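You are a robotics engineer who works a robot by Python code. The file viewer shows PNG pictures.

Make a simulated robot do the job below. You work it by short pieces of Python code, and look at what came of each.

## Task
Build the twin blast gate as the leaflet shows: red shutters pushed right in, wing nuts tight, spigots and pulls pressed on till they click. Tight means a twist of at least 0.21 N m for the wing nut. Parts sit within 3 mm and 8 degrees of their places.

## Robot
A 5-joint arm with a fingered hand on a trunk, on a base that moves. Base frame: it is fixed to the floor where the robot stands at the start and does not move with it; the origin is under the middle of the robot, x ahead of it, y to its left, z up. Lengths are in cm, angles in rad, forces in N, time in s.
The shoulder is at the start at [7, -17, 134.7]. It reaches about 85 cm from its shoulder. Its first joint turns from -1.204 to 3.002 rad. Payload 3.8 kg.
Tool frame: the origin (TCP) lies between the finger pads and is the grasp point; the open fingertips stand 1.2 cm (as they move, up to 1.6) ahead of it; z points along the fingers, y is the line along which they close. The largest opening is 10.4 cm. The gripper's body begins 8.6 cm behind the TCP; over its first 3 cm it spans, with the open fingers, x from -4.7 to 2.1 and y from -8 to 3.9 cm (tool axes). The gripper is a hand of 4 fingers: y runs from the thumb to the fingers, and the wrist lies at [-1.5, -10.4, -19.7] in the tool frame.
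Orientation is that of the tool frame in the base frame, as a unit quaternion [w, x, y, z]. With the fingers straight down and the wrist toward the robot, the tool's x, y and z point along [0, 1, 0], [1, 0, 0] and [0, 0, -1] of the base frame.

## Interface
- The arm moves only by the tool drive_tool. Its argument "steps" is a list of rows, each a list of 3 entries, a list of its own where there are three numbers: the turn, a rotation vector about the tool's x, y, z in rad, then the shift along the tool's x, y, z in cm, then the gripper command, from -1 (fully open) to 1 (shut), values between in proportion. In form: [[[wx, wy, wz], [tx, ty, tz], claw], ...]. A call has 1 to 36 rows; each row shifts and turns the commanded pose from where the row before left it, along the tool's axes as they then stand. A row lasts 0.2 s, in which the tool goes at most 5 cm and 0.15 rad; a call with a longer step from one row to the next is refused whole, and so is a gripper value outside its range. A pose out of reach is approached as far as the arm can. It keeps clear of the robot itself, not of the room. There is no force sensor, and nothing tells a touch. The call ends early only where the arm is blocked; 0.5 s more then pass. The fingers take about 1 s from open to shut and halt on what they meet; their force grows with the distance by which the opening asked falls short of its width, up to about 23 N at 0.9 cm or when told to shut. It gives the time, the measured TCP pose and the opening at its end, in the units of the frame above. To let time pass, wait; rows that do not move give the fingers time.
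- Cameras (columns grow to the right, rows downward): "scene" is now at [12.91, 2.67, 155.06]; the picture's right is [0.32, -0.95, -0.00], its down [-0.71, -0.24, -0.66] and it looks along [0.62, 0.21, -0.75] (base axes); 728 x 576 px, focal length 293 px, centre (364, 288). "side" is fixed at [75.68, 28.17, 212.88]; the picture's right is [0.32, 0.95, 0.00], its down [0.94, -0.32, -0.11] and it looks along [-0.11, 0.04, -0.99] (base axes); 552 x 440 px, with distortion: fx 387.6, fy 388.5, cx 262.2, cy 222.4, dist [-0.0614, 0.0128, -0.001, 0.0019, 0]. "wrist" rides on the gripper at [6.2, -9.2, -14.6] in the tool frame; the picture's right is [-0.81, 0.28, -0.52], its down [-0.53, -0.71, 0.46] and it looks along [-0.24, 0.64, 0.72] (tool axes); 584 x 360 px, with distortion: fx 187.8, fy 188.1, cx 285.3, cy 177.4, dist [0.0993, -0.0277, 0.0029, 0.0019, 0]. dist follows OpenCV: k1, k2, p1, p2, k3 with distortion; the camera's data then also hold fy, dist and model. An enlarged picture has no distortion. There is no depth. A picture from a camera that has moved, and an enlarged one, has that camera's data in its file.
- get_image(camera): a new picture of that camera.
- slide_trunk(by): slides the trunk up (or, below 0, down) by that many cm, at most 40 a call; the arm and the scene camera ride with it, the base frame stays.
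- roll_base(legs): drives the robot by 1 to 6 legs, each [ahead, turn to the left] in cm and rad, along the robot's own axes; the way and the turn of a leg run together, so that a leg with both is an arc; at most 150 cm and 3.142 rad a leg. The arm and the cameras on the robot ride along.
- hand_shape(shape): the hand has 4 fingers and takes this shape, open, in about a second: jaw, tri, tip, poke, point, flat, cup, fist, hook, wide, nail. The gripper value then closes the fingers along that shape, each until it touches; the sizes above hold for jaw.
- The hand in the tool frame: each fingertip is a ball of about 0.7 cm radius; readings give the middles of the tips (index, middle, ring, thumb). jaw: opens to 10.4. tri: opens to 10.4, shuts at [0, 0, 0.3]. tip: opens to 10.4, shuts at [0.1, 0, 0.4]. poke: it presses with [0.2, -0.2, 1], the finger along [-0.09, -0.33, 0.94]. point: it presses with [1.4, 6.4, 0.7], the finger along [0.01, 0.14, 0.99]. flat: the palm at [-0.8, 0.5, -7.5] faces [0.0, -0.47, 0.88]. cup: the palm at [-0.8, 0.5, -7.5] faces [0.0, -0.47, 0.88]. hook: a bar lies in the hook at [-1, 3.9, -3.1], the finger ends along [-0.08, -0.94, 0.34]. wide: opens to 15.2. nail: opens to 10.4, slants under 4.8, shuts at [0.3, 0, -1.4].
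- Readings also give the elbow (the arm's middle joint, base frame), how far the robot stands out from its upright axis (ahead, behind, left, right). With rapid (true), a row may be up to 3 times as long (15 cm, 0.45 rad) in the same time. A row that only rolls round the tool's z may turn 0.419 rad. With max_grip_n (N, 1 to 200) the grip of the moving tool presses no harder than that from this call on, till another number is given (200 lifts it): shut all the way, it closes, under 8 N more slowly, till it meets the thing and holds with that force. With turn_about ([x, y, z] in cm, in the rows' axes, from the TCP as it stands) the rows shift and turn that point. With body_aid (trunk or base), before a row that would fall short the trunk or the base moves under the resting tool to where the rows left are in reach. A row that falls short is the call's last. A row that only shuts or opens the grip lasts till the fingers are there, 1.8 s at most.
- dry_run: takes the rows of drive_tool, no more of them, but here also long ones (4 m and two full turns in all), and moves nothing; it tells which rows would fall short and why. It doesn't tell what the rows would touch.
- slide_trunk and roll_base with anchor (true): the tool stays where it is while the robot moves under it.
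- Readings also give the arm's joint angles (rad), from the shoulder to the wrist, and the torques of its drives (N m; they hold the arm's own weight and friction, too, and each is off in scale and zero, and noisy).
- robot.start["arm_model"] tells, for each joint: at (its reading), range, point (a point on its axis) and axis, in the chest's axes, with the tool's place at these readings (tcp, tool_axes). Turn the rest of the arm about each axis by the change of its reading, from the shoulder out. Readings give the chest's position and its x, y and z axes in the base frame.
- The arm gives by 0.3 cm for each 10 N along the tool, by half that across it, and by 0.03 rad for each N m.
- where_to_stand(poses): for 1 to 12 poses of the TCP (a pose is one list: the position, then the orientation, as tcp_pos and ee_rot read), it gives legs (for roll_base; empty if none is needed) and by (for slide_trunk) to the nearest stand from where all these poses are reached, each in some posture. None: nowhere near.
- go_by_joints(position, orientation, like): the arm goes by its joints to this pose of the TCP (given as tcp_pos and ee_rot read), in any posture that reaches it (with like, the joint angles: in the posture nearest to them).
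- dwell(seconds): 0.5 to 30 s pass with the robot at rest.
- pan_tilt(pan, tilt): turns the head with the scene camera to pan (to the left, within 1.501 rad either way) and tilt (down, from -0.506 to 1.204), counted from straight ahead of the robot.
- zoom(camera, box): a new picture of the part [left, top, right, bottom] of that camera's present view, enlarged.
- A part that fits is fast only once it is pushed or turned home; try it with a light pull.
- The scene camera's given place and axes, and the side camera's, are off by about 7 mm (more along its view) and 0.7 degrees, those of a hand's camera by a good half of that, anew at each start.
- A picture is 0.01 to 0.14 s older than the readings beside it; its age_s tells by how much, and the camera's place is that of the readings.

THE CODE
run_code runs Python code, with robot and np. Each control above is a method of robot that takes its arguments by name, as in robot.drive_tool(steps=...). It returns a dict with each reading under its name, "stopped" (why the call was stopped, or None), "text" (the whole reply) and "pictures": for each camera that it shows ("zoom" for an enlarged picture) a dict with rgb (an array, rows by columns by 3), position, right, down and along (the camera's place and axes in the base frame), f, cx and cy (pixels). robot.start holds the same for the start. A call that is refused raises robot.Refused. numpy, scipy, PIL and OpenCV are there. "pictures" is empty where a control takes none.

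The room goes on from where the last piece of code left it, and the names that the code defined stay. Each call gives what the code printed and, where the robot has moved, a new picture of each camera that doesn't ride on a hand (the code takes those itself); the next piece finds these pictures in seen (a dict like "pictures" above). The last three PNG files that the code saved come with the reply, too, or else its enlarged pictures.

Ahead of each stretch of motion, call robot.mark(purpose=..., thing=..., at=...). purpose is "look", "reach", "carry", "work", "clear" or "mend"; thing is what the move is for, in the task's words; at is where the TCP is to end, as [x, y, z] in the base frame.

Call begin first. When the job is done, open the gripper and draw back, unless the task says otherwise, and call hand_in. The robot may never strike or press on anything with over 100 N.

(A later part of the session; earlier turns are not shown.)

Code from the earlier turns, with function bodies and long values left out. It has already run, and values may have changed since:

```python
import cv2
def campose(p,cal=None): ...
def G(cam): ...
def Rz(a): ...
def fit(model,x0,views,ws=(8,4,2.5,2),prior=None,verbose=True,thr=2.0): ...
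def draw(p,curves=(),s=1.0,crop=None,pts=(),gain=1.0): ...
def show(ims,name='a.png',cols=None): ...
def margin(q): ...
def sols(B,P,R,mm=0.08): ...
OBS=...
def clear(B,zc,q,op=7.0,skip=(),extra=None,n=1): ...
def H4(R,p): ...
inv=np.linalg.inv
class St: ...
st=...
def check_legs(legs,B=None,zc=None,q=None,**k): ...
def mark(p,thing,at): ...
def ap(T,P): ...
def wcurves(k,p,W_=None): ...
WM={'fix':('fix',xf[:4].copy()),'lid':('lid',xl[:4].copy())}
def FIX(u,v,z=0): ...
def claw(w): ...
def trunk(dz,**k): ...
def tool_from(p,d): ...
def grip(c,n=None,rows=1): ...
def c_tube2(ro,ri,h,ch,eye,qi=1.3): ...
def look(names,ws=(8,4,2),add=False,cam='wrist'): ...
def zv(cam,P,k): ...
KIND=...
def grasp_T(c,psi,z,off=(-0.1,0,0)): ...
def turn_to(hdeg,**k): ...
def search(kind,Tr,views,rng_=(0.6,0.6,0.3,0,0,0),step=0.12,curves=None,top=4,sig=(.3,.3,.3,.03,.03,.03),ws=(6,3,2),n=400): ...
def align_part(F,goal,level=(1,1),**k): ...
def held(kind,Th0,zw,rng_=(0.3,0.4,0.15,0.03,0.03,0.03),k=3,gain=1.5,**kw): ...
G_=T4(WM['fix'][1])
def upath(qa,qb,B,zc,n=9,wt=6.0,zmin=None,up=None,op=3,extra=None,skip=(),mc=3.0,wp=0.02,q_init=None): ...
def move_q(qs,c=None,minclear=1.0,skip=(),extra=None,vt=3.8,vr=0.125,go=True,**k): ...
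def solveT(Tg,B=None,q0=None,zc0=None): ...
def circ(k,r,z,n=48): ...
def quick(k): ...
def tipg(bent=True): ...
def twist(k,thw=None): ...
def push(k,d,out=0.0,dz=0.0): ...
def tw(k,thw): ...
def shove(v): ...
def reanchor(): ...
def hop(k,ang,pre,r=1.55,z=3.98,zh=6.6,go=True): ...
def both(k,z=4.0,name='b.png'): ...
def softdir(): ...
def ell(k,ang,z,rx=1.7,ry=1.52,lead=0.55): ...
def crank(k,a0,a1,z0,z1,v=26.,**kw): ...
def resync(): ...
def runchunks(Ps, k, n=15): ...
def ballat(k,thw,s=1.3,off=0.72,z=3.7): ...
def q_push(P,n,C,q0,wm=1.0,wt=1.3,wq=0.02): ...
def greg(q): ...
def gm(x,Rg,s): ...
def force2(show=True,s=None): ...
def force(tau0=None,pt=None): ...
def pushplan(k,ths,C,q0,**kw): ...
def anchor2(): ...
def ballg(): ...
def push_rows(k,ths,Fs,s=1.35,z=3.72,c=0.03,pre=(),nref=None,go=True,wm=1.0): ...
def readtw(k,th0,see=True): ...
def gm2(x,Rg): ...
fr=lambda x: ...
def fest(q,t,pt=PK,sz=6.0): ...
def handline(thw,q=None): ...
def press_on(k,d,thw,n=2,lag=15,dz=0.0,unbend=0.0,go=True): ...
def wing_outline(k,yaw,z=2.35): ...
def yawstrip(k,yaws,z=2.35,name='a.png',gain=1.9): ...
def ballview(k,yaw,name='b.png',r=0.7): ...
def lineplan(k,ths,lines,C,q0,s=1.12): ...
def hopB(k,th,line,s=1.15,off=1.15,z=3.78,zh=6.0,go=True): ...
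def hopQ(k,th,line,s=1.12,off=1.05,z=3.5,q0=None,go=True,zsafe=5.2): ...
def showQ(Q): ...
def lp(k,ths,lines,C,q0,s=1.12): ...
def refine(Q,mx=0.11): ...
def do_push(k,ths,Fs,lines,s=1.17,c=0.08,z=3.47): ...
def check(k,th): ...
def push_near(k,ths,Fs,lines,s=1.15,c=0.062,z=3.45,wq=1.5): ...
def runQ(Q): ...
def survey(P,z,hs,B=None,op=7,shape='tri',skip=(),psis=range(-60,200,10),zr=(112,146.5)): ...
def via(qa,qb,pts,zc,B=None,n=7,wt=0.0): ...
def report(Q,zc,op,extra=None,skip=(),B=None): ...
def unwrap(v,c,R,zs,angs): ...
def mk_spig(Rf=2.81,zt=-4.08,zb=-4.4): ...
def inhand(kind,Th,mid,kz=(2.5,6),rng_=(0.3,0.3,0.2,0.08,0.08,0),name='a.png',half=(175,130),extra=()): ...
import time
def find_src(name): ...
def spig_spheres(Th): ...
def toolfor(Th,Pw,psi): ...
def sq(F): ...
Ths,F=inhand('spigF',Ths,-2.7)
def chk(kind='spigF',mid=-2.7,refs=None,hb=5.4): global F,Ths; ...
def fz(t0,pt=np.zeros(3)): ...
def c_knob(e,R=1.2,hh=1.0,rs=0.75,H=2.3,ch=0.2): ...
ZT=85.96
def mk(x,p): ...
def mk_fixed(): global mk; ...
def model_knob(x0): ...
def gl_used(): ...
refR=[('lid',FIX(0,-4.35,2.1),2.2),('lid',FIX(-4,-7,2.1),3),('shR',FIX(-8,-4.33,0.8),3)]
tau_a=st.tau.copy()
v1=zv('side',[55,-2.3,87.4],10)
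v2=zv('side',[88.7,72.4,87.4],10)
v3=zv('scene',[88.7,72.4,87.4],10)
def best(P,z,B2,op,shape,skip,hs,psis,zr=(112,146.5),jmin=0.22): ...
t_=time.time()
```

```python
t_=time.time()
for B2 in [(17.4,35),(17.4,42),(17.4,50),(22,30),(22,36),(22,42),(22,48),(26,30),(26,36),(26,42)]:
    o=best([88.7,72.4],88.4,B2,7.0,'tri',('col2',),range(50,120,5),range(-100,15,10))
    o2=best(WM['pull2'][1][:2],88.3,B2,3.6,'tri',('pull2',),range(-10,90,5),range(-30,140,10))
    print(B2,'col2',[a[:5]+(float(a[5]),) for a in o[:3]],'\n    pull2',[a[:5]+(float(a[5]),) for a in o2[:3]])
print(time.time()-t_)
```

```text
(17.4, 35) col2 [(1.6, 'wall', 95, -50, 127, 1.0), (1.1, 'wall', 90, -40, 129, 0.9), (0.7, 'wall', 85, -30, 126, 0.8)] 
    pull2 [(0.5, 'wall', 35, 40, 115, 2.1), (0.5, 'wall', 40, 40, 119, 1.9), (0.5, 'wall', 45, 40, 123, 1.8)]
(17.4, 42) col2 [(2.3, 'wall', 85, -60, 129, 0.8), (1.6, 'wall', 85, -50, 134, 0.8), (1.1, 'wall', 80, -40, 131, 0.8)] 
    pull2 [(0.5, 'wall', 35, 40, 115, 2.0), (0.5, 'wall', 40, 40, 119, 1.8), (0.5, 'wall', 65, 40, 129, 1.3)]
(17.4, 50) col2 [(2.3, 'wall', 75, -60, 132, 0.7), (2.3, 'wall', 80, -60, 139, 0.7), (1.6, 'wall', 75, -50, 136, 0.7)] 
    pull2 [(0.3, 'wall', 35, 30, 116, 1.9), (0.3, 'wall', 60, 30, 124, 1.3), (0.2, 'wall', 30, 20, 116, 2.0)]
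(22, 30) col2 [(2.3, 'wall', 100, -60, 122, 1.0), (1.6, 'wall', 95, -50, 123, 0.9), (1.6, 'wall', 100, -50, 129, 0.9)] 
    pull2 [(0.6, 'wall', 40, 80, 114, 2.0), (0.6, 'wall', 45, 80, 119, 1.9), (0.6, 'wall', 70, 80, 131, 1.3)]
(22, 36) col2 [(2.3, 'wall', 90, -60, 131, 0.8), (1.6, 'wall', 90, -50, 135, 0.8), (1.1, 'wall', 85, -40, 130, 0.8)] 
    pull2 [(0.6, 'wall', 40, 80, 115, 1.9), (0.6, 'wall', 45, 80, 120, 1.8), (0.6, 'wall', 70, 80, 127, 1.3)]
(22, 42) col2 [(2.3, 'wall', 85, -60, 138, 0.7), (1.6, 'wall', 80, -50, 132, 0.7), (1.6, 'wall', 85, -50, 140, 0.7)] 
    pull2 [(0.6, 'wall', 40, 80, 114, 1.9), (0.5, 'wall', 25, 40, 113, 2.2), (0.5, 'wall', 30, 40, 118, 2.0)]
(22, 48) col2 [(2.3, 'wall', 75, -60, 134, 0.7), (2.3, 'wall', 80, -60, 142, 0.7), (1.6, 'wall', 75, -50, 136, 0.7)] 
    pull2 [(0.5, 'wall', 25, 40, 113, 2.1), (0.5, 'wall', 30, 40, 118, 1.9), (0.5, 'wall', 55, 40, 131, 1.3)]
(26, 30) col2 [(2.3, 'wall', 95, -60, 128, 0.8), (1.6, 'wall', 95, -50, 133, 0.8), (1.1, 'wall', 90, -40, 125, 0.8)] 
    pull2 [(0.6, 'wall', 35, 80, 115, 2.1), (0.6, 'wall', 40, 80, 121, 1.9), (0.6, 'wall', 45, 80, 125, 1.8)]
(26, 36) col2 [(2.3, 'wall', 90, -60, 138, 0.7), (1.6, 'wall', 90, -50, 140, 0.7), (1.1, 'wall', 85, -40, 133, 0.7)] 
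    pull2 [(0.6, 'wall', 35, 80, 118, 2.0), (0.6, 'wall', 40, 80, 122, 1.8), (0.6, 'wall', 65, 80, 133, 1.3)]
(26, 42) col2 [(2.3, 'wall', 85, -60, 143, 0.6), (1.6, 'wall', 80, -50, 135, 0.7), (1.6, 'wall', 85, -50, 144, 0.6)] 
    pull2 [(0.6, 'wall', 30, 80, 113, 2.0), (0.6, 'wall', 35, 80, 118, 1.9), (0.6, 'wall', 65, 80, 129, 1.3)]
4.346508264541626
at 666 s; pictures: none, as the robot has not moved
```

```python
pinL=FIX(-8.77,4.5,0)[:2]; pinR=FIX(-8.76,-4.2,0)[:2]
def summ(o,minc):
    d={}
    for c,k,h,psi,zc,j2 in o:
        if c>=minc: d.setdefault((h,'A' if j2>1.57 else 'B'),[]).append(psi)
    return ' '.join(f"h{h}{b}:{min(v)}..{max(v)}" for (h,b),v in sorted(d.items()))
for B2 in [(17.4,19.6),(17.4,42),(19,39),(22,36)]:
    print(B2)
    print('  L   ',summ(best(FIX(0.04,4.37,0)[:2],95.85,B2,6.6,'tri',('spigL',),range(-10,120,10),range(-90,200,10)),0.2))
    print('  pinL',summ(best(pinL,94.0,B2,3.6,'tri',('pinL','shL'),range(-10,120,10),range(-90,200,10)),0.8))
    print('  pinR',summ(best(pinR,94.0,B2,3.6,'tri',('pinR','shR'),range(-10,120,10),range(-90,200,10)),0.8))
    print('  pull1',summ(best(WM['pull1'][1][:2],88.3,B2,3.6,'tri',('pull1',),range(-30,120,10),range(-90,200,10)),0.8))
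    print('  pull2',summ(best(WM['pull2'][1][:2],88.3,B2,3.6,'tri',('pull2',),range(-30,120,10),range(-90,200,10)),0.2))
B2=(17.4,19.6)
o=best(FIX(0.04,-4.33,0)[:2],95.85,B2,6.6,'tri',('spigR',),range(50,90,5),range(-30,200,10)); print([a[:5]+(float(a[5]),) for a in o[:14]])
```

```text
(17.4, 19.6)
  L    h70A:170..170 h80B:10..10
  pinL h70A:120..170 h80B:60..60 h90B:90..100 h110B:10..10
  pinR h60A:130..160
  pull1 h20A:70..80 h30A:60..140 h30B:10..10 h40B:10..20 h50B:40..60 h60B:-60..-30 h70B:-40..-40
  pull2 h40A:40..40 h50A:40..70 h80B:30..80 h90B:20..40 h110A:20..40
(17.4, 42)
  L    
  pinL h20B:30..30 h40A:130..150
  pinR 
  pull1 h-20B:-10..-10 h-10B:-20..-20 h0A:0..80 h0B:-30..-20 h10A:0..90 h10B:-40..-20 h20B:-60..10 h30B:-80..40 h40B:-50..-50
  pull2 h30A:20..30 h40A:30..50 h60B:20..30 h70B:20..30 h80A:40..40 h90A:20..20
(19, 39)
  L    h80B:-20..-20
  pinL 
  pinR h30A:130..140
  pull1 h0A:20..70 h0B:-20..-20 h10A:10..90 h10B:-30..-20 h20B:-50..10 h30B:-90..40 h40B:-60..-50 h50B:-50..-50
  pull2 h30A:30..40 h40A:30..60 h60B:20..40 h70B:20..50 h80A:60..60 h90A:30..30
(22, 36)
  L    
  pinL 
  pinR 
  pull1 h0A:50..80 h0B:-10..-10 h10A:30..90 h10B:-10..-10 h20B:-10..30 h30B:30..40 h40B:-70..-50 h50B:-60..-60
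  pull2 h30A:30..50 h40A:30..80 h60B:20..50 h70B:20..80 h80B:20..20 h90A:40..60 h100A:20..20
[(1.6, 'handle', 80, 10, 141, 0.9), (1.6, 'handle', 85, 10, 142, 1.0), (1.0, 'nutBR', 80, 0, 141, 0.8), (1.0, 'nutBR', 85, 0, 144, 0.8), (0.9, 'handle', 75, 20, 139, 0.9), (0.9, 'handle', 80, 20, 140, 1.1), (0.5, 'handle', 55, 160, 125, 2.4), (0.5, 'nutBR', 80, -10, 141, 0.7), (0.4, 'handle', 60, 30, 139, 0.5), (0.4, 'handle', 65, 30, 140, 0.6), (0.4, 'handle', 70, 30, 141, 0.8), (0.3, 'handle', 75, 30, 140, 1.0), (-0.0, 'handle', 55, 150, 126, 2.3), (-0.0, 'handle', 60, 150, 132, 2.2)]
at 666 s; pictures: none, as the robot has not moved
```

```python
fmt=lambda o,n=10:' | '.join(f"{a[0]}{a[1]} h{a[2]} p{a[3]} z{a[4]} j{float(a[5])}" for a in o[:n])
B2=st.B[:2]
print('L',fmt(best(FIX(0.04,4.37,0)[:2],95.85,B2,6.6,'tri',('spigL',),range(70,110,3),range(-30,40,5))))
print('R',fmt(best(FIX(0.04,-4.33,0)[:2],95.85,B2,6.6,'tri',('spigR',),range(65,100,3),range(-30,40,5)),16))
o=best([55,-2.3],88.4,B2,7.2,'tri',('col1',),range(0,70,5),range(-90,100,10)); print('col1',summ(o,2))
print(fmt([a for a in o if a[2]>=25],30))
```

```text
L 1.5nutBL h85 p0 z140 j0.7 | 1.5nutBL h88 p0 z143 j0.7 | 1.3nutFL h88 p-5 z143 j0.7 | 1.1nutBL h82 p5 z138 j0.7 | 1.1nutBL h85 p5 z141 j0.7 | 1.1nutBL h88 p5 z143 j0.7 | 0.9nutFL h88 p-10 z144 j0.7 | 0.8nutBL h82 p10 z139 j0.7 | 0.8nutBL h85 p10 z141 j0.7 | 0.8nutBL h88 p10 z143 j0.8
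R 1.6handle h77 p10 z139 j0.8 | 1.6handle h80 p10 z141 j0.9 | 1.6handle h83 p10 z142 j0.9 | 1.6handle h86 p10 z142 j1.0 | 1.6handle h89 p10 z143 j1.0 | 1.3nutBR h77 p5 z139 j0.8 | 1.3nutBR h80 p5 z141 j0.8 | 1.3nutBR h83 p5 z142 j0.9 | 1.3nutBR h86 p5 z143 j0.9 | 1.3nutBR h89 p5 z144 j0.9 | 1.2handle h77 p15 z140 j0.9 | 1.2handle h80 p15 z140 j1.0 | 1.2handle h83 p15 z141 j1.0 | 1.2handle h86 p15 z141 j1.1 | 1.0nutBR h77 p0 z139 j0.8 | 1.0nutBR h80 p0 z141 j0.8
col1 h0A:50..90 h0B:-10..-10 h5A:40..90 h5B:-10..-10 h10A:60..70 h10B:-10..-10 h15B:-10..-10 h20B:10..30 h25B:20..30 h30B:30..40 h35B:-70..-50 h40B:-80..-50 h45B:-70..-60 h50B:-60..-60
5.0legR h25 p20 z141 j0.9 | 5.0legR h25 p30 z139 j1.1 | 5.0legR h30 p30 z144 j0.9 | 5.0legR h30 p40 z142 j1.0 | 5.0legR h35 p-70 z137 j0.7 | 5.0legR h35 p-60 z135 j0.8 | 5.0legR h35 p-50 z134 j0.9 | 5.0legR h40 p-80 z144 j0.6 | 5.0legR h40 p-70 z141 j0.7 | 5.0legR h40 p-60 z138 j0.8 | 5.0legR h40 p-50 z135 j0.9 | 5.0legR h45 p-70 z144 j0.6 | 5.0legR h45 p-60 z140 j0.8 | 5.0legR h50 p-60 z142 j0.7
at 666 s; pictures: none, as the robot has not moved
```

```python
def allq(P,z,psi,h,B2=None):
    Bh=np.r_[st.B[:2] if B2 is None else B2,np.radians(h)]; T=grasp_T(P,np.radians(psi),z,off=(0,0,0))
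    return [(round(zc,1),q.round(2),round(float(margin(q)),2)) for zc,q,br in sols(Bh,T[:3,3],T[:3,:3],0.05) if 105<zc<148]
for psi in (-70,-65,-60,-55,-50,-45):
    print(psi,'h52',allq([55,-2.3],88.4,psi,52.2),'h47',allq([55,-2.3],88.4,psi,47))
print('col1 h25',allq([55,-2.3],88.4,25,25))
print('R',allq(FIX(0.04,-4.33,0)[:2],95.85,8,80)); print('L',allq(FIX(0.04,4.37,0)[:2],95.85,0,86)); print('col2',allq([88.7,72.4],88.4,-60,85,(19.5,42)))
print(st.q)
```

```text
-70 h52 [] h47 []
-65 h52 [] h47 [(np.float64(143.1), array([-0.86,  0.68,  2.02, -1.54,  2.39]), 0.29)]
-60 h52 [(np.float64(142.9), array([-0.99,  0.72,  2.03, -1.45,  2.49]), 0.16)] h47 [(np.float64(141.0), array([-0.93,  0.75,  2.1 , -1.54,  2.4 ]), 0.22)]
-55 h52 [(np.float64(140.2), array([-1.09,  0.83,  2.13, -1.45,  2.54]), 0.06)] h47 [(np.float64(138.9), array([-1.01,  0.84,  2.18, -1.52,  2.43]), 0.14)]
-50 h52 [] h47 []
-45 h52 [] h47 []
col1 h25 [(np.float64(139.8), array([-0.92,  1.  ,  2.02, -0.45,  1.  ]), 0.23)]
R [(np.float64(140.7), array([-0.72,  0.87,  2.32, -1.59,  1.86]), 0.2)]
L [(np.float64(141.4), array([-0.43,  0.7 ,  2.17, -1.79,  1.79]), 0.22)]
col2 [(np.float64(133.9), array([ 0.64,  0.78,  0.52, -1.58,  1.92]), 0.43)]
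[-0.763  2.154  2.293 -0.239  1.585]
at 666 s; pictures: none, as the robot has not moved
```

```python
Tc1=grasp_T(np.array([55.0,-2.3]),np.radians(-61),88.4,off=(-0.03,-0.1,0))
qc,zcc=solveT(Tc1,q0=np.array([-0.99,0.72,2.03,-1.45,2.49]),zc0=143); print(qc,zcc)
mark('clear','second white spigot in the right hole',st.T[:3,3]+[0,0,19])
grip(claw(5.9),200,rows=2)
trunk(zcc+3.6-st.zc)
for wt in (0.3,1.0):
    Q=upath(st.q,qc,st.B,st.zc,n=9,wt=wt,op=7.3,mc=3.0,zmin=93); print(Q[:,1].round(2))
```

```text
[-0.967  0.706  1.999 -1.448  2.482] 143.54940428167518
t667.9 tcp[60.41 36.55 96.92] psi93.90 tilt[-1.38  0.07] w5.92 B[17.43 19.58] h52.19 zc127.72 q[-0.759  2.157  2.295 -0.239  1.588] tau[ 7.51  8.4   0.11 -0.01 -0.01]
tips [[0.94, 3.69, 0.39], [-0.87, 3.74, 0.43], [-2.42, -0.66, -5.63], [-0.03, -3.75, 0.27]]
t670.6 tcp[ 60.51  36.57 116.4 ] psi93.90 tilt[-1.38  0.07] w5.95 B[17.4 19.6] h52.18 zc147.06 q[-0.757  2.157  2.297 -0.239  1.59 ] tau[ 7.96  9.53  0.13 -0.01  0.12]
[ 62.  34. 113.] psi 79 tilt 1 (13.5, 'sander') | [ 63.  31. 110.] psi 65 tilt 3 (11.3, 'spigR') | [ 63.  27. 107.] psi 50 tilt 5 (9.2, 'spigR') | [ 64.  23. 105.] psi 34 tilt 6 (9.4, 'nutBR') | [ 64.  19. 102.] psi 19 tilt 7 (11.2, 'nutBR') | [ 63.  14. 100.] psi 2 tilt 7 (9.4, 'belt') | [62. 10. 98.] psi -13 tilt 7 (9.3, 'pull1') | [60.  6. 96.] psi -29 tilt 6 (8.1, 'col1') | [58.  1. 94.] psi -45 tilt 3 (4.2, 'col1') | [55. -2. 92.] psi -61 tilt 0 (2.0, 'col1') | 
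[2.01 1.85 1.7  1.55 1.4  1.25 1.1  0.96 0.83 0.71]
[ 62.  34. 113.] psi 79 tilt 0 (13.5, 'sander') | [ 64.  31. 110.] psi 65 tilt 0 (11.9, 'spigR') | [ 66.  27. 108.] psi 50 tilt 0 (10.7, 'spigR') | [ 67.  23. 105.] psi 34 tilt 0 (11.3, 'nutBR') | [ 67.  18. 103.] psi 19 tilt 1 (10.9, 'leaf') | [ 66.  14. 101.] psi 3 tilt 1 (9.8, 'belt') | [65.  9. 99.] psi -13 tilt 1 (9.2, 'belt') | [62.  5. 97.] psi -29 tilt 2 (9.3, 'col1') | [59.  1. 94.] psi -45 tilt 1 (5.3, 'col1') | [55. -2. 92.] psi -61 tilt 0 (2.0, 'col1') | 
[2.02 1.88 1.73 1.59 1.44 1.29 1.14 0.99 0.84 0.71]
at 671 s; pictures: scene, side
```

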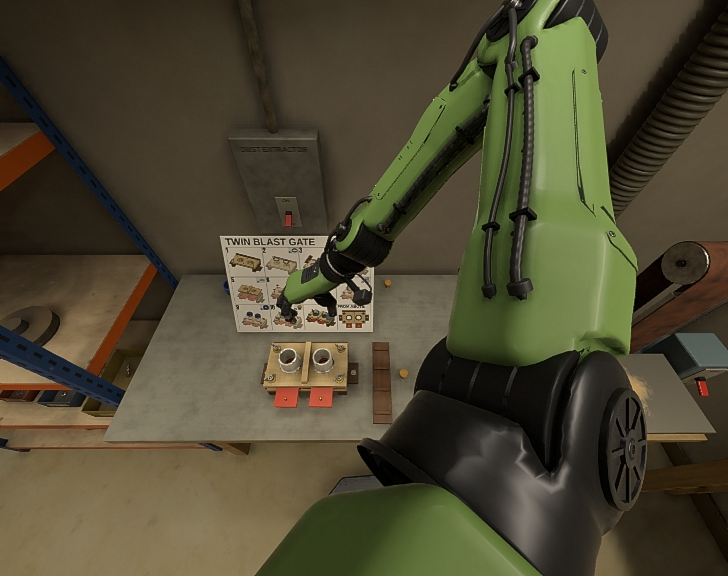

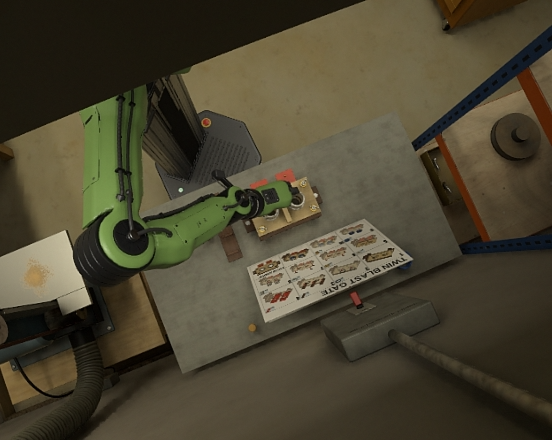

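```python
mark('reach','near blue collar',Tc1[:3,3])
Q=upath(st.q,qc,st.B,st.zc,n=9,wt=0.3,op=7.3,mc=3.0,zmin=93)
move_q(Q,claw(7.3),op=7.6,vt=2.6)
print(st.q-qc)
st.wr=G('wrist'); st.Tv=tool_from(st.wr,np.zeros(6)); st.sc=G('scene')
vc=[zv('wrist',[55,-2.3,87.6],3),zv('side',[55,-2.3,87.6],10),zv('scene',[55,-2.3,87.6],8)]
show([draw(v,gain=1.5) for v in vc],cols=3)
```

```text
[ 62.  34. 113.] psi 79 tilt 1 (13.5, 'sander') | [ 63.  31. 110.] psi 65 tilt 3 (11.3, 'spigR') | [ 63.  27. 107.] psi 50 tilt 5 (9.2, 'spigR') | [ 64.  23. 105.] psi 34 tilt 6 (9.4, 'nutBR') | [ 64.  19. 102.] psi 19 tilt 7 (11.2, 'nutBR') | [ 63.  14. 100.] psi 2 tilt 7 (9.4, 'belt') | [62. 10. 98.] psi -13 tilt 7 (9.3, 'pull1') | [60.  6. 96.] psi -29 tilt 6 (8.1, 'col1') | [58.  1. 94.] psi -45 tilt 3 (4.2, 'col1') | [55. -2. 92.] psi -61 tilt 0 (2.0, 'col1') | 
rows 24 off 0.12 share 0.4 clear 2.1 col1
t675.9 tcp[55.03 -2.41 91.82] psi-61.18 tilt[-0.03 -0.36] w7.35 B[17.52 19.57] h52.19 zc147.31 q[-0.958  0.698  1.986 -1.44   2.477] tau[-3.74  6.25  2.62 -0.49  0.04]
[ 0.009 -0.008 -0.013  0.008 -0.005]
at 676 s; pictures: scene, side, a.png
```

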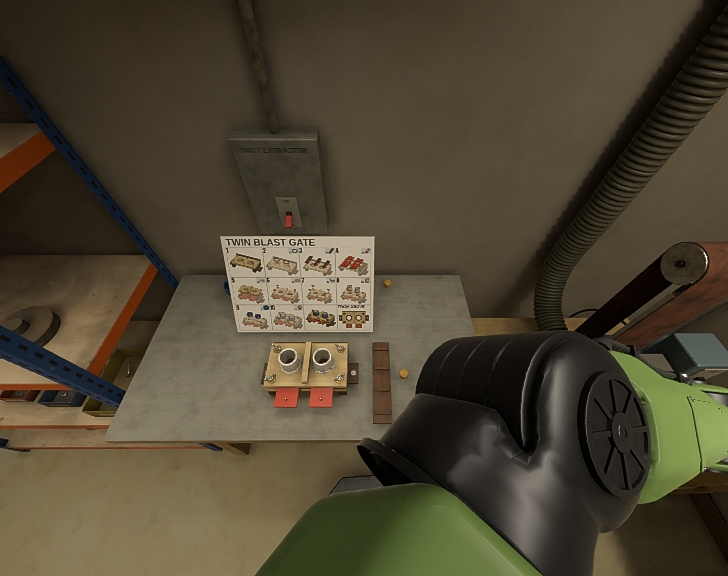

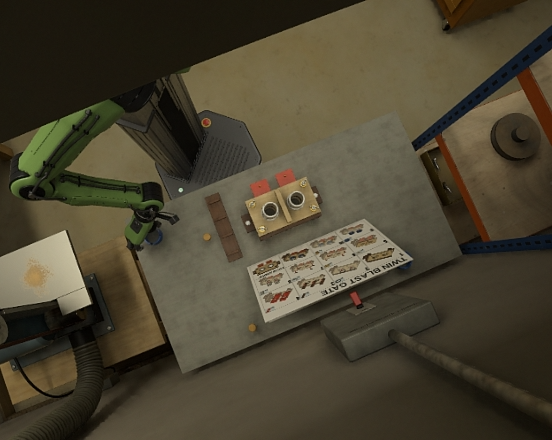

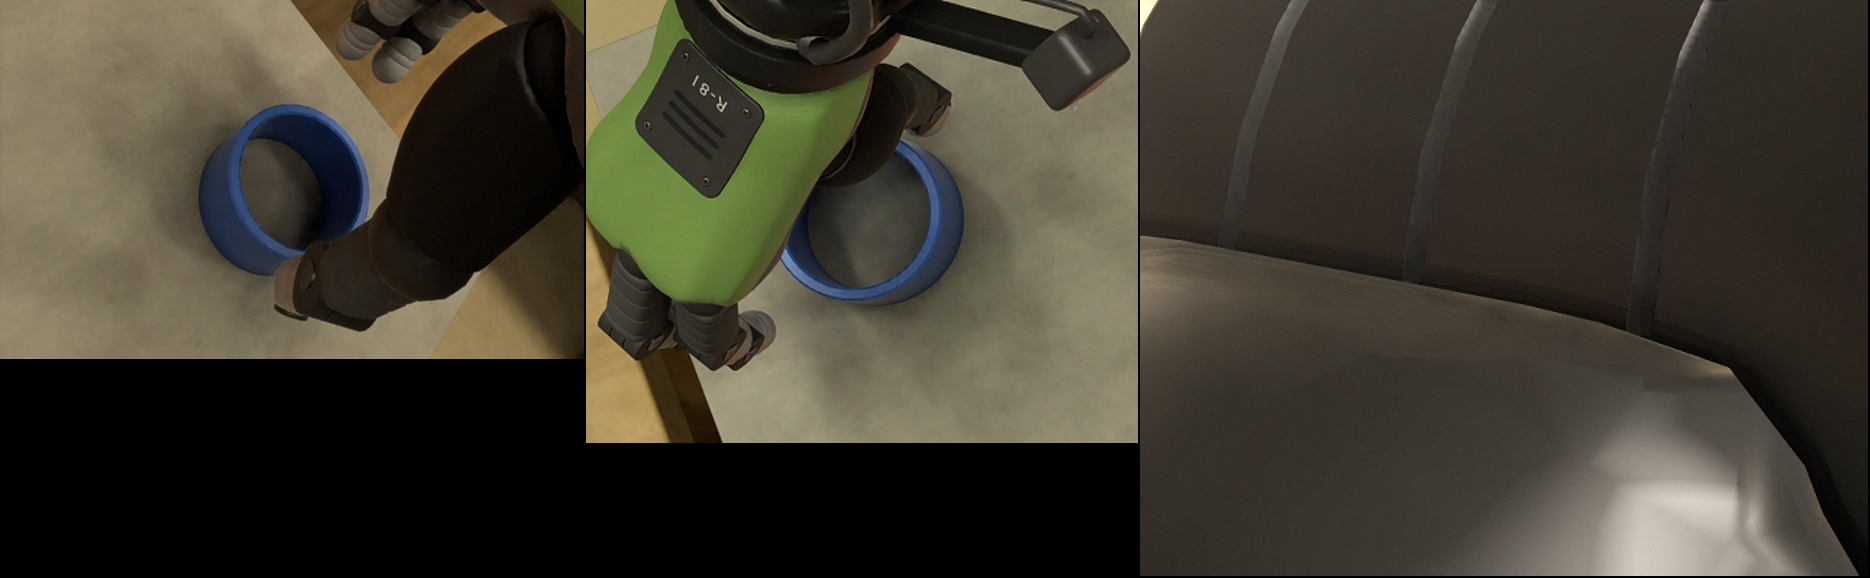

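```python
def mcol(x,p):
    c=np.r_[x[0:2],ZT+x[4]]+(x[6:9] if p['cam']=='wrist' else 0); e=campose(p)[0]-c
    return [k+c for k in c_tube2(x[2],x[3],x[4],x[5],e)]
x0=np.array([55,-2.3,2.8,2.45,2.8,0.08,0,0,0])
x=fit(mcol,x0,vc[:2],ws=(14,8,4,2,2),prior=lambda x:np.r_[(x[5]-0.08)/0.03,x[6:9]/0.12]*0.3,thr=1.0)
show([draw(v,mcol(x,v),gain=1.5) for v in vc[:2]],'b.png'); xc=x
print('collar top in tool',ap(inv(st.Tv),np.r_[x[0:2],ZT+x[4]]+x[6:9]), st.Tv[:3,3])
```

```text
[54.952 -2.143  2.813  2.453  3.042  0.078  0.004  0.066 -0.042] wrist:162/192 med0.15 side:131/192 med0.36
collar top in tool [-0.061 -0.296  2.823] [55.161 -2.309 91.781]
at 676 s; pictures: b.png
```

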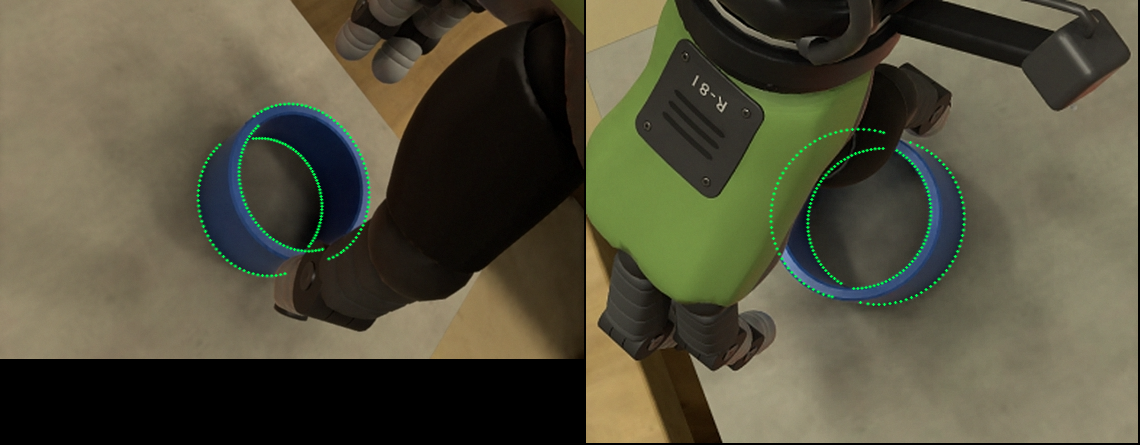

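```python
KIND['col']=lambda e:c_tube2(2.813,2.453,3.02,0.08,e)
trunk(-3.3)
grip(1,10,rows=4)
Ths=H4(np.diag([1,-1,-1.]),[-0.05,-0.2,-0.48])
Ths=held('col',Ths,[[0,0,-1.5]],rng_=(0.3,0.3,0.15,0.03,0.03,0))
OBS.pop('col1',None)
def col_spheres(Th):
    P=[[2.2*np.cos(a),2.2*np.sin(a),z] for a in np.arange(10)*np.pi/5 for z in (-0.7,-2.35)]
    return np.c_[ap(Th,np.array(P)),np.full(len(P),0.7)]
exs=col_spheres(Ths)
B80=np.r_[st.B[:2],np.radians(79)]
TgR=toolfor(Ths,FIX(0.04,-4.325,5.49),8); qR,zcR=solveT(TgR,B=B80,q0=np.array([-0.72,0.87,2.32,-1.59,1.86]),zc0=140.7); print(qR,zcR)
Q=upath(st.q,qR,st.B,148.3,n=6,wt=2.0,op=5.5,extra=exs,mc=3.0)
print(check_legs([[0,np.radians(79)-st.h]],zc=148.3,q=qR,op=5.5,extra=exs))
```

```text
t676.7 tcp[55.04 -2.5  88.51] psi-61.04 tilt[-0.05 -0.25] w7.35 B[17.45 19.61] h52.18 zc143.87 q[-0.958  0.7    1.99  -1.443  2.475] tau[-3.8   7.    3.1  -0.49 -0.01]
t678.8 tcp[55.03 -2.48 88.55] psi-61.04 tilt[-0.05 -0.25] w4.76 B[17.49 19.64] h52.18 zc143.94 q[-0.956  0.698  1.986 -1.442  2.473] tau[-4.14  6.16  3.06 -0.4   0.06]
tips [[0.8, 3.03, 0.38], [-0.88, 3.04, 0.44], [-2.51, -0.62, -6.06], [0.07, -3.47, 0.29]]
scores [118, 118, 117, 117]
[-0.001 -0.004 -0.006 -0.     0.     0.007] wrist:129/192 med0.16
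in tool [-0.146 -0.177 -0.454] world tilt [-0.1 -0.4] vs guess [ 0.2 -0.3  0.9]
[-0.681  0.852  2.322 -1.607  1.806] 140.4205036795609
[57.  0. 94.] psi -55 tilt 0 (6.0, 'table') | [59.  3. 96.] psi -50 tilt 0 (7.4, 'table') | [60.  5. 97.] psi -44 tilt 0 (8.1, 'pull1') | [62.  8. 99.] psi -38 tilt 0 (8.3, 'pull1') | [ 62.  10. 100.] psi -32 tilt 0 (9.3, 'pull1') | [ 63.  13. 102.] psi -25 tilt 0 (11.0, 'pull1') | [ 63.  15. 104.] psi -18 tilt 0 (12.7, 'pull1') | 
((3.7547413596901604, 'spigR'), array([17.49 , 19.64 ,  1.379]))
at 679 s; pictures: scene, side, a.png
```

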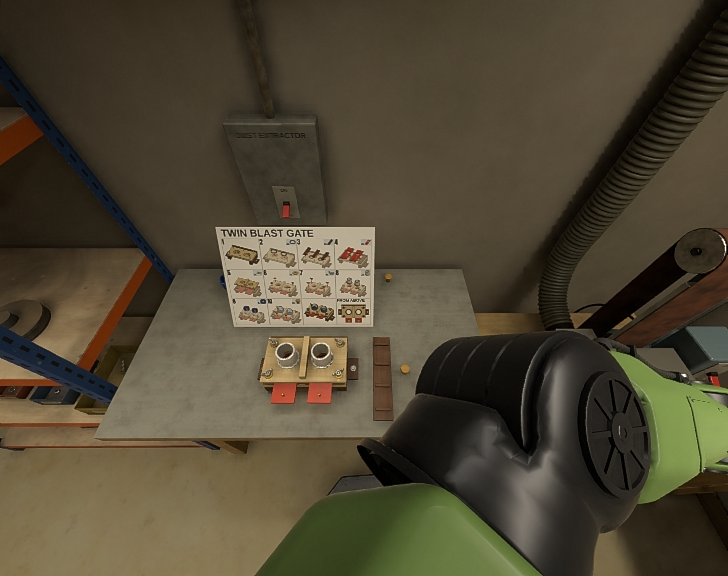

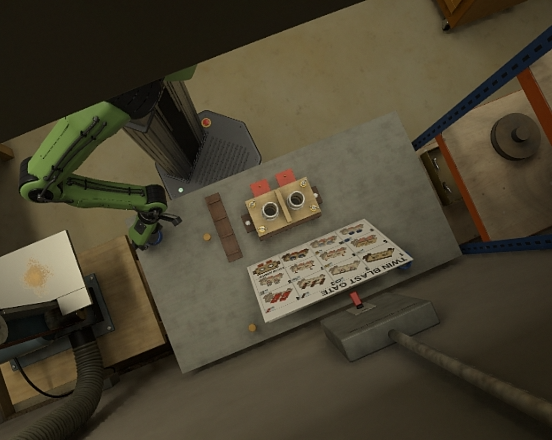

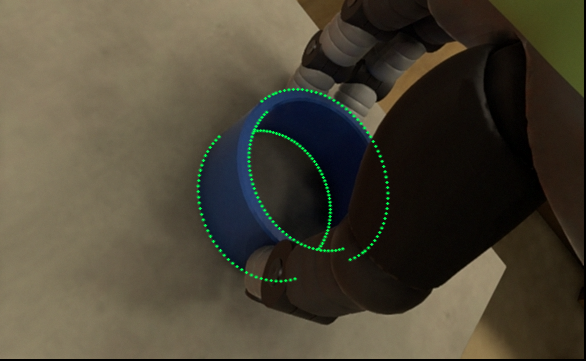

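```python
mark('carry','blue collar over the right spigot',TgR[:3,3])
trunk(146.3-st.zc)
Q=upath(st.q,qR,st.B,st.zc,n=6,wt=2.0,op=5.5,extra=exs,mc=3.0)
move_q(Q,1,extra=exs,op=5.5,vt=2.6)
turn_to(79,op=5.5,extra=exs,minclear=1.2)
refR=[('lid',FIX(0,-4.35,2.1),2.0),('spigR',FIX(0,-4.33,4),3),('spigL',FIX(0,4.37,4),3)]
gsp=[('lid',FIX(0,0,2),5),('fix',FIX(0,0,2),5),'shL','spigL']
chk('col',-1.5,refR,3.02)
```

```text
t679.8 tcp[55.19 -2.43 90.81] psi-61.04 tilt[ 0.03 -0.11] w4.76 B[17.39 19.51] h52.18 zc146.19 q[-0.96   0.702  1.993 -1.447  2.478] tau[-3.98  6.21  3.14 -0.41  0.01]
[57.  0. 92.] psi -55 tilt 0 (4.0, 'table') | [59.  3. 94.] psi -50 tilt 0 (5.4, 'table') | [60.  5. 95.] psi -44 tilt 0 (6.8, 'pull1') | [61.  8. 97.] psi -38 tilt 0 (6.5, 'pull1') | [62. 10. 98.] psi -32 tilt 0 (7.3, 'pull1') | [ 63.  13. 100.] psi -25 tilt 0 (8.9, 'pull1') | [ 63.  15. 102.] psi -18 tilt 0 (10.6, 'pull1') | 
rows 11 off 0.0 share 0.4 clear 3.0 table
t682.4 tcp[ 63.51  15.34 101.74] psi-18.55 tilt[-0.16  0.03] w4.76 B[17.35 19.54] h52.18 zc146.19 q[-0.675  0.852  2.323 -1.613  1.798] tau[-0.66 10.25  4.01 -0.02  0.13]
base clear 1.8 spigR [17.35  19.54   1.379]
t684.5 tcp[ 60.26  36.91 101.72] psi8.76 tilt[-0.32 -0.02] w4.77 B[17.36 19.55] h79.41 zc146.19 q[-0.677  0.852  2.321 -1.609  1.801] tau[-0.08  8.78  3.96 -0.17  0.08]
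cam wrist [ 0.014  0.004 -0.046 -0.002  0.     0.   ] 471 / 626 med 0.28
seen tcp [ 60.337  36.972 101.787] psi 8.53 tilt [-0.23  0.06]
cam scene [ 0.03  -0.037 -0.015  0.     0.    -0.   ] 428 / 583 med 0.23
scores [138, 137, 137, 137]
[-0.     0.001  0.001 -0.    -0.001  0.   ] wrist:142/192 med0.17 scene:17/192 med1.04
in tool [-0.16 -0.19 -0.46] axis in tool [-1.2  0.2] tilt (gate) [ 0.2 -0.9] tips [[0.93, 2.88, 0.37], [-0.88, 3.04, 0.44], [0.07, -3.47, 0.29]]
top [-0.084 -3.953 11.347] bottom [-0.095 -3.904  8.327]
   push: gate [-0.2 -0.2  0.1] tool [-0.2 -0.2 -0.1] resid [ 0.5 -0.7 -0.  -0.4  0.6] sd [0.5 0.7 1. ]
at 685 s; pictures: scene, side, a.png
```

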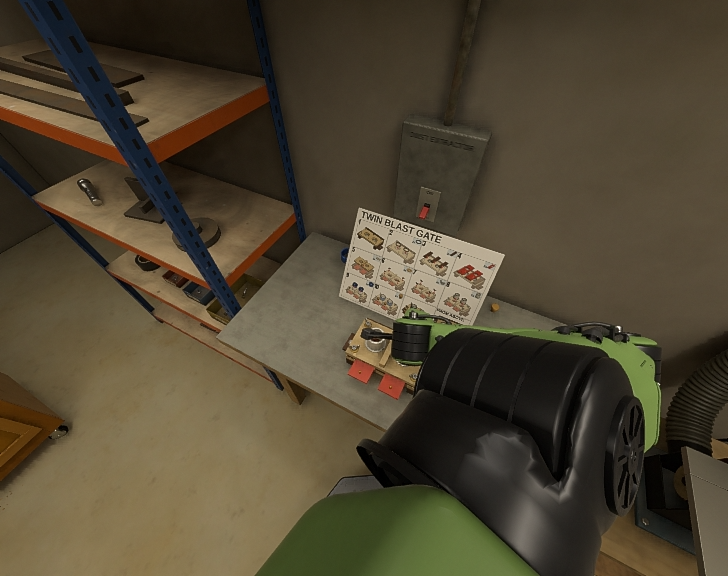

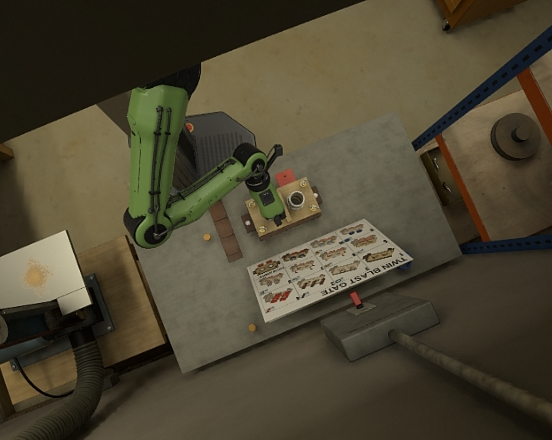

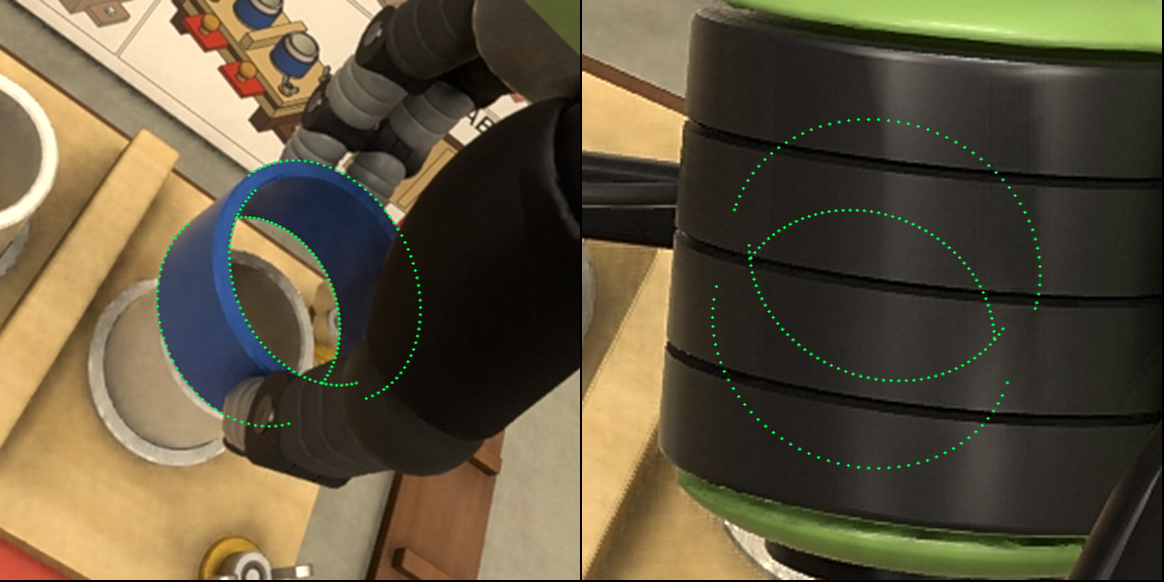

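```python
def chw(kind,mid,refs,hb,k=2.5,rng_=(0.3,0.3,0.2,0.06,0.06,0),extra_curves=()):
    global Ths,F
    look(refs); Tr=st.Tv@Ths; v=zv('wrist',ap(Tr,[0,0,mid]),k)
    T,C=search(kind,Tr,[v],rng_); Ths=inv(st.Tv)@T; F=inv(G_)@T
    print('in tool',Ths[:3,3].round(2),'tilt',np.degrees(F[:2,2]).round(1),'top',F[:3,3],'bottom',ap(F,[0,0,-hb]),'tips',st.tips[[0,1,3]].tolist()); force(pt=np.zeros(3))
    ex=[c for n in extra_curves for c in wcurves(n,v)]
    show([cv2.resize(draw(v,list(C[0])+ex,gain=1.4),None,fx=1.6,fy=1.6),cv2.resize(draw(v,gain=1.4),None,fx=1.6,fy=1.6)])
chw('col',-1.5,refR,3.02)
align_part(sq(F),(0.04,-4.325,6.55+3.02+0.3),level=(1,1))
chw('col',-1.5,refR,3.02,extra_curves=['spigR'])
```

```text
cam wrist [ 0.015  0.003 -0.046 -0.002  0.     0.   ] 471 / 628 med 0.27
seen tcp [ 60.337  36.973 101.787] psi 8.53 tilt [-0.23  0.06]
scores [129, 129, 129, 129]
[ 0.     0.002  0.002 -0.    -0.     0.011] wrist:139/192 med0.18
in tool [-0.16 -0.2  -0.46] tilt [ 0.2 -0.9] top [-0.089 -3.955 11.35 ] bottom [-0.101 -3.906  8.33 ] tips [[0.93, 2.88, 0.37], [-0.88, 3.04, 0.44], [0.07, -3.47, 0.29]]
   push: gate [-0.2 -0.2  0.1] tool [-0.2 -0.2 -0.1] resid [ 0.5 -0.7 -0.  -0.4  0.6] sd [0.5 0.7 1. ]
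dq [-0.003  0.001 -0.003 -0.009 -0.008] trunk -1.4 err (np.float64(0.0), array([0., 0., 0.]))
t685.2 tcp[ 60.42  36.54 101.78] psi8.44 tilt[-1.16  0.24] w4.77 B[17.36 19.54] h79.39 zc146.19 q[-0.681  0.855  2.318 -1.618  1.796] tau[ 0.39  8.95  3.7  -0.2   0.  ]
t686.1 tcp[ 60.52  36.52 100.33] psi8.60 tilt[-1.16  0.24] w4.77 B[17.5  19.59] h79.40 zc144.74 q[-0.681  0.855  2.321 -1.621  1.794] tau[ 0.07  8.96  3.75 -0.03 -0.01]
cam wrist [-0.056  0.054  0.078 -0.002  0.001  0.002] 427 / 560 med 0.29
seen tcp [ 60.53   36.652 100.355] psi 8.54 tilt [-1.13  0.35]
scores [127, 127, 127, 127]
[-0.002  0.001 -0.001 -0.    -0.     0.005] wrist:142/192 med0.18
in tool [-0.16 -0.19 -0.46] tilt [-0.1  0.1] top [ 0.09  -4.274  9.916] bottom [ 0.093 -4.277  6.896] tips [[0.93, 2.88, 0.37], [-0.88, 3.04, 0.44], [0.07, -3.47, 0.29]]
   push: gate [-0.3  0.1 -1.1] tool [ 0.1 -0.3  1.1] resid [ 1.1  0.1 -0.2  0.2 -1.5] sd [0.5 0.7 1. ]
at 686 s; pictures: scene, side, a.png
```

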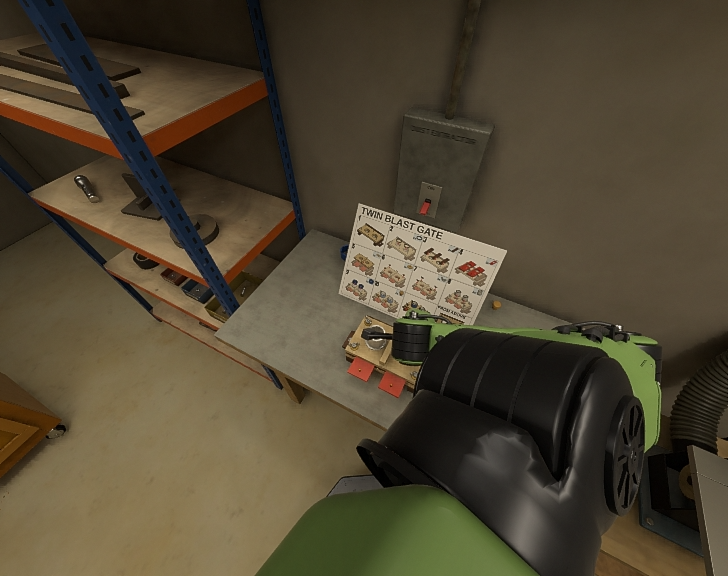

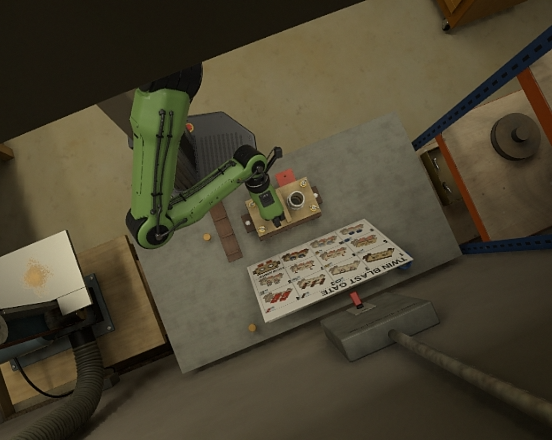

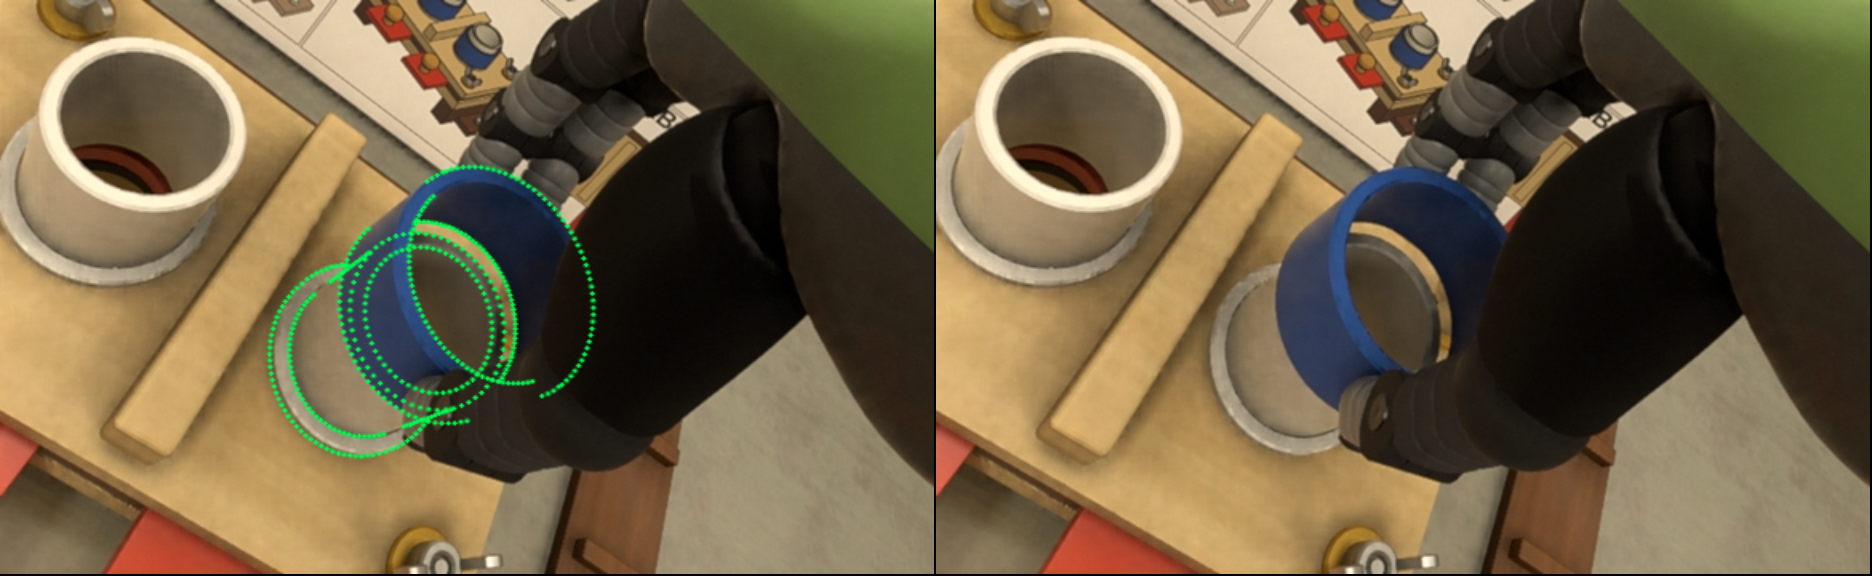

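```python
trunk(-1.1)
chw('col',-1.5,refR,3.02)
```

```text
t686.9 tcp[60.54 36.5  99.22] psi8.44 tilt[-1.16  0.24] w4.77 B[17.44 19.51] h79.40 zc143.59 q[-0.684  0.857  2.323 -1.621  1.798] tau[-0.14  9.02  3.67 -0.06  0.08]
cam wrist [-0.106 -0.049 -0.095 -0.     0.001  0.001] 428 / 557 med 0.29
seen tcp [60.503 36.592 99.232] psi 8.47 tilt [-1.12  0.32]
scores [104, 104, 103, 30]
[ 0.     0.002  0.002  0.    -0.     0.003] wrist:115/192 med0.19
in tool [-0.17 -0.2  -0.46] tilt [-0.1  0.1] top [ 0.046 -4.34   8.787] bottom [ 0.05  -4.345  5.767] tips [[0.93, 2.88, 0.37], [-0.88, 3.04, 0.44], [0.02, -3.45, 0.28]]
   push: gate [ 0.3  0.3 -1. ] tool [0.3 0.3 1. ] resid [ 0.2 -0.3 -0.  -0.1  0.2] sd [0.5 0.7 1. ]
at 687 s; pictures: scene, side, a.png
```

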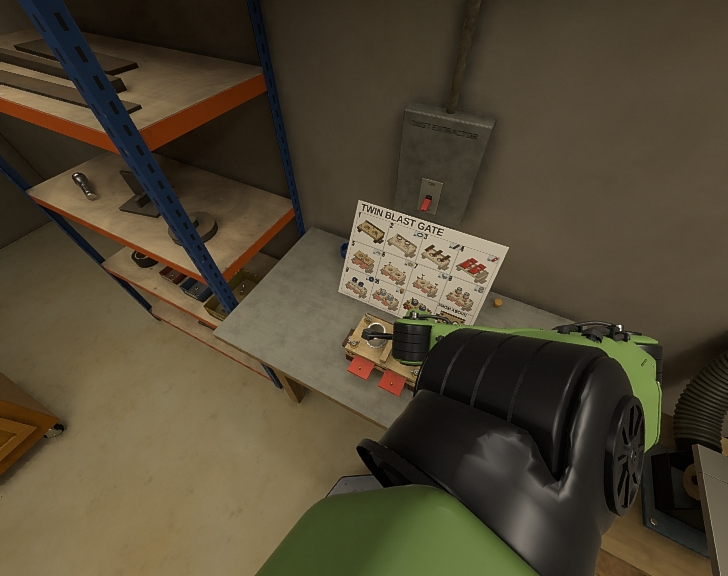

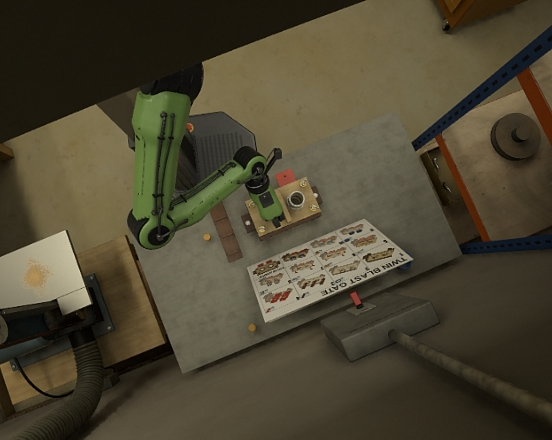

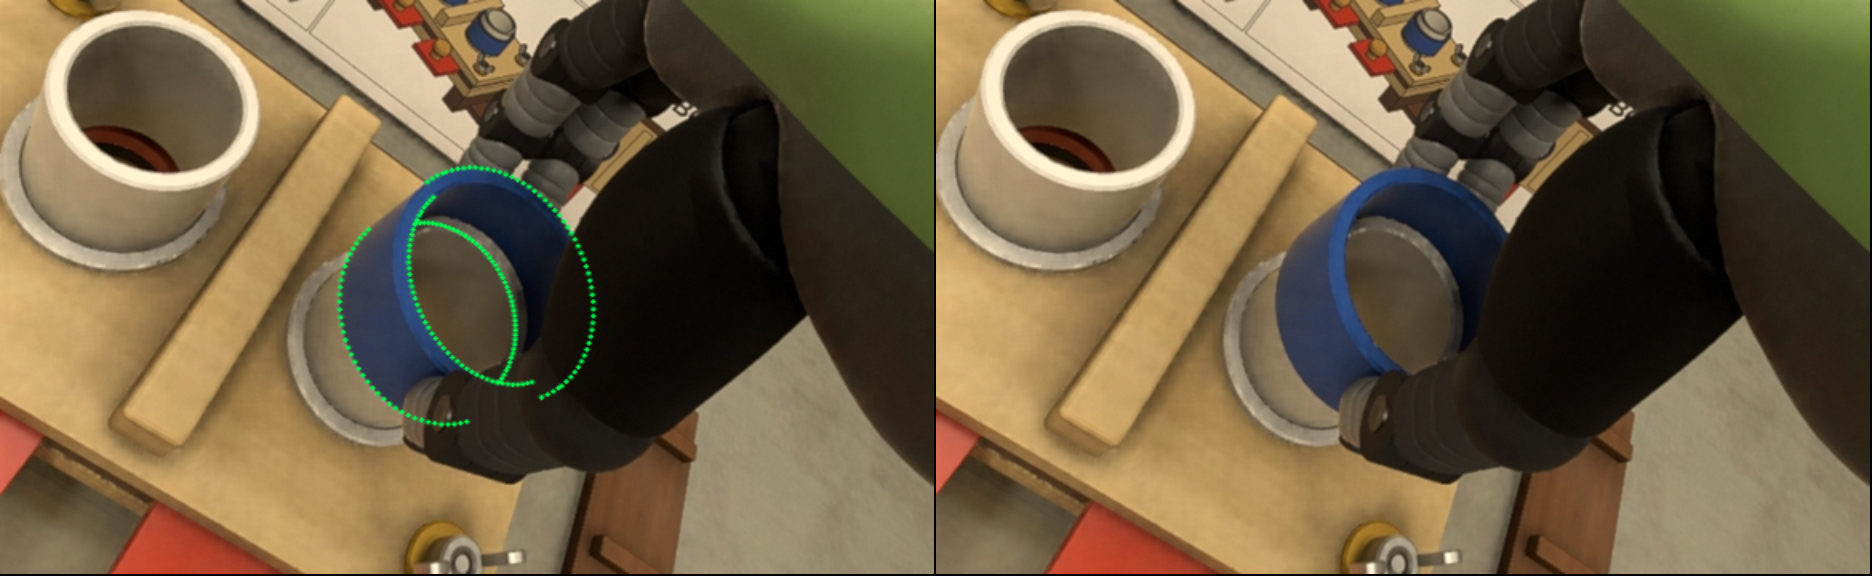

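```python
trunk(-3.42)
chw('col',-1.5,refR,3.02,rng_=(0.1,0.1,0.15,0.02,0.02,0))
```

```text
t687.9 tcp[60.46 36.5  96.01] psi8.60 tilt[-1.02  0.57] w4.84 B[17.29 19.54] h79.40 zc140.24 q[-0.681  0.857  2.325 -1.625  1.796] tau[-1.46  6.45  2.64  0.16 -0.06]
cam wrist [-0.186 -0.071 -0.075 -0.001 -0.001  0.   ] 408 / 518 med 0.3
seen tcp [60.44  36.629 96.039] psi 8.53 tilt [-1.    0.43]
scores [75, 72, 61, 59]
[-0.039 -0.042 -0.093  0.004 -0.002  0.008] wrist:84/192 med0.26
in tool [-0.2  -0.09 -0.46] tilt [0.7 0.1] top [ 0.092 -4.322  5.598] bottom [ 0.056 -4.327  2.578] tips [[0.91, 2.96, 0.47], [-0.88, 3.04, 0.44], [0.01, -3.44, 0.34]]
   push: gate [-1.8  0.  -7.2] tool [ 0.3 -1.8  7.1] resid [ 0.4  0.1 -0.2  0.3 -0.9] sd [0.5 0.7 1. ]
at 688 s; pictures: scene, side, a.png
```

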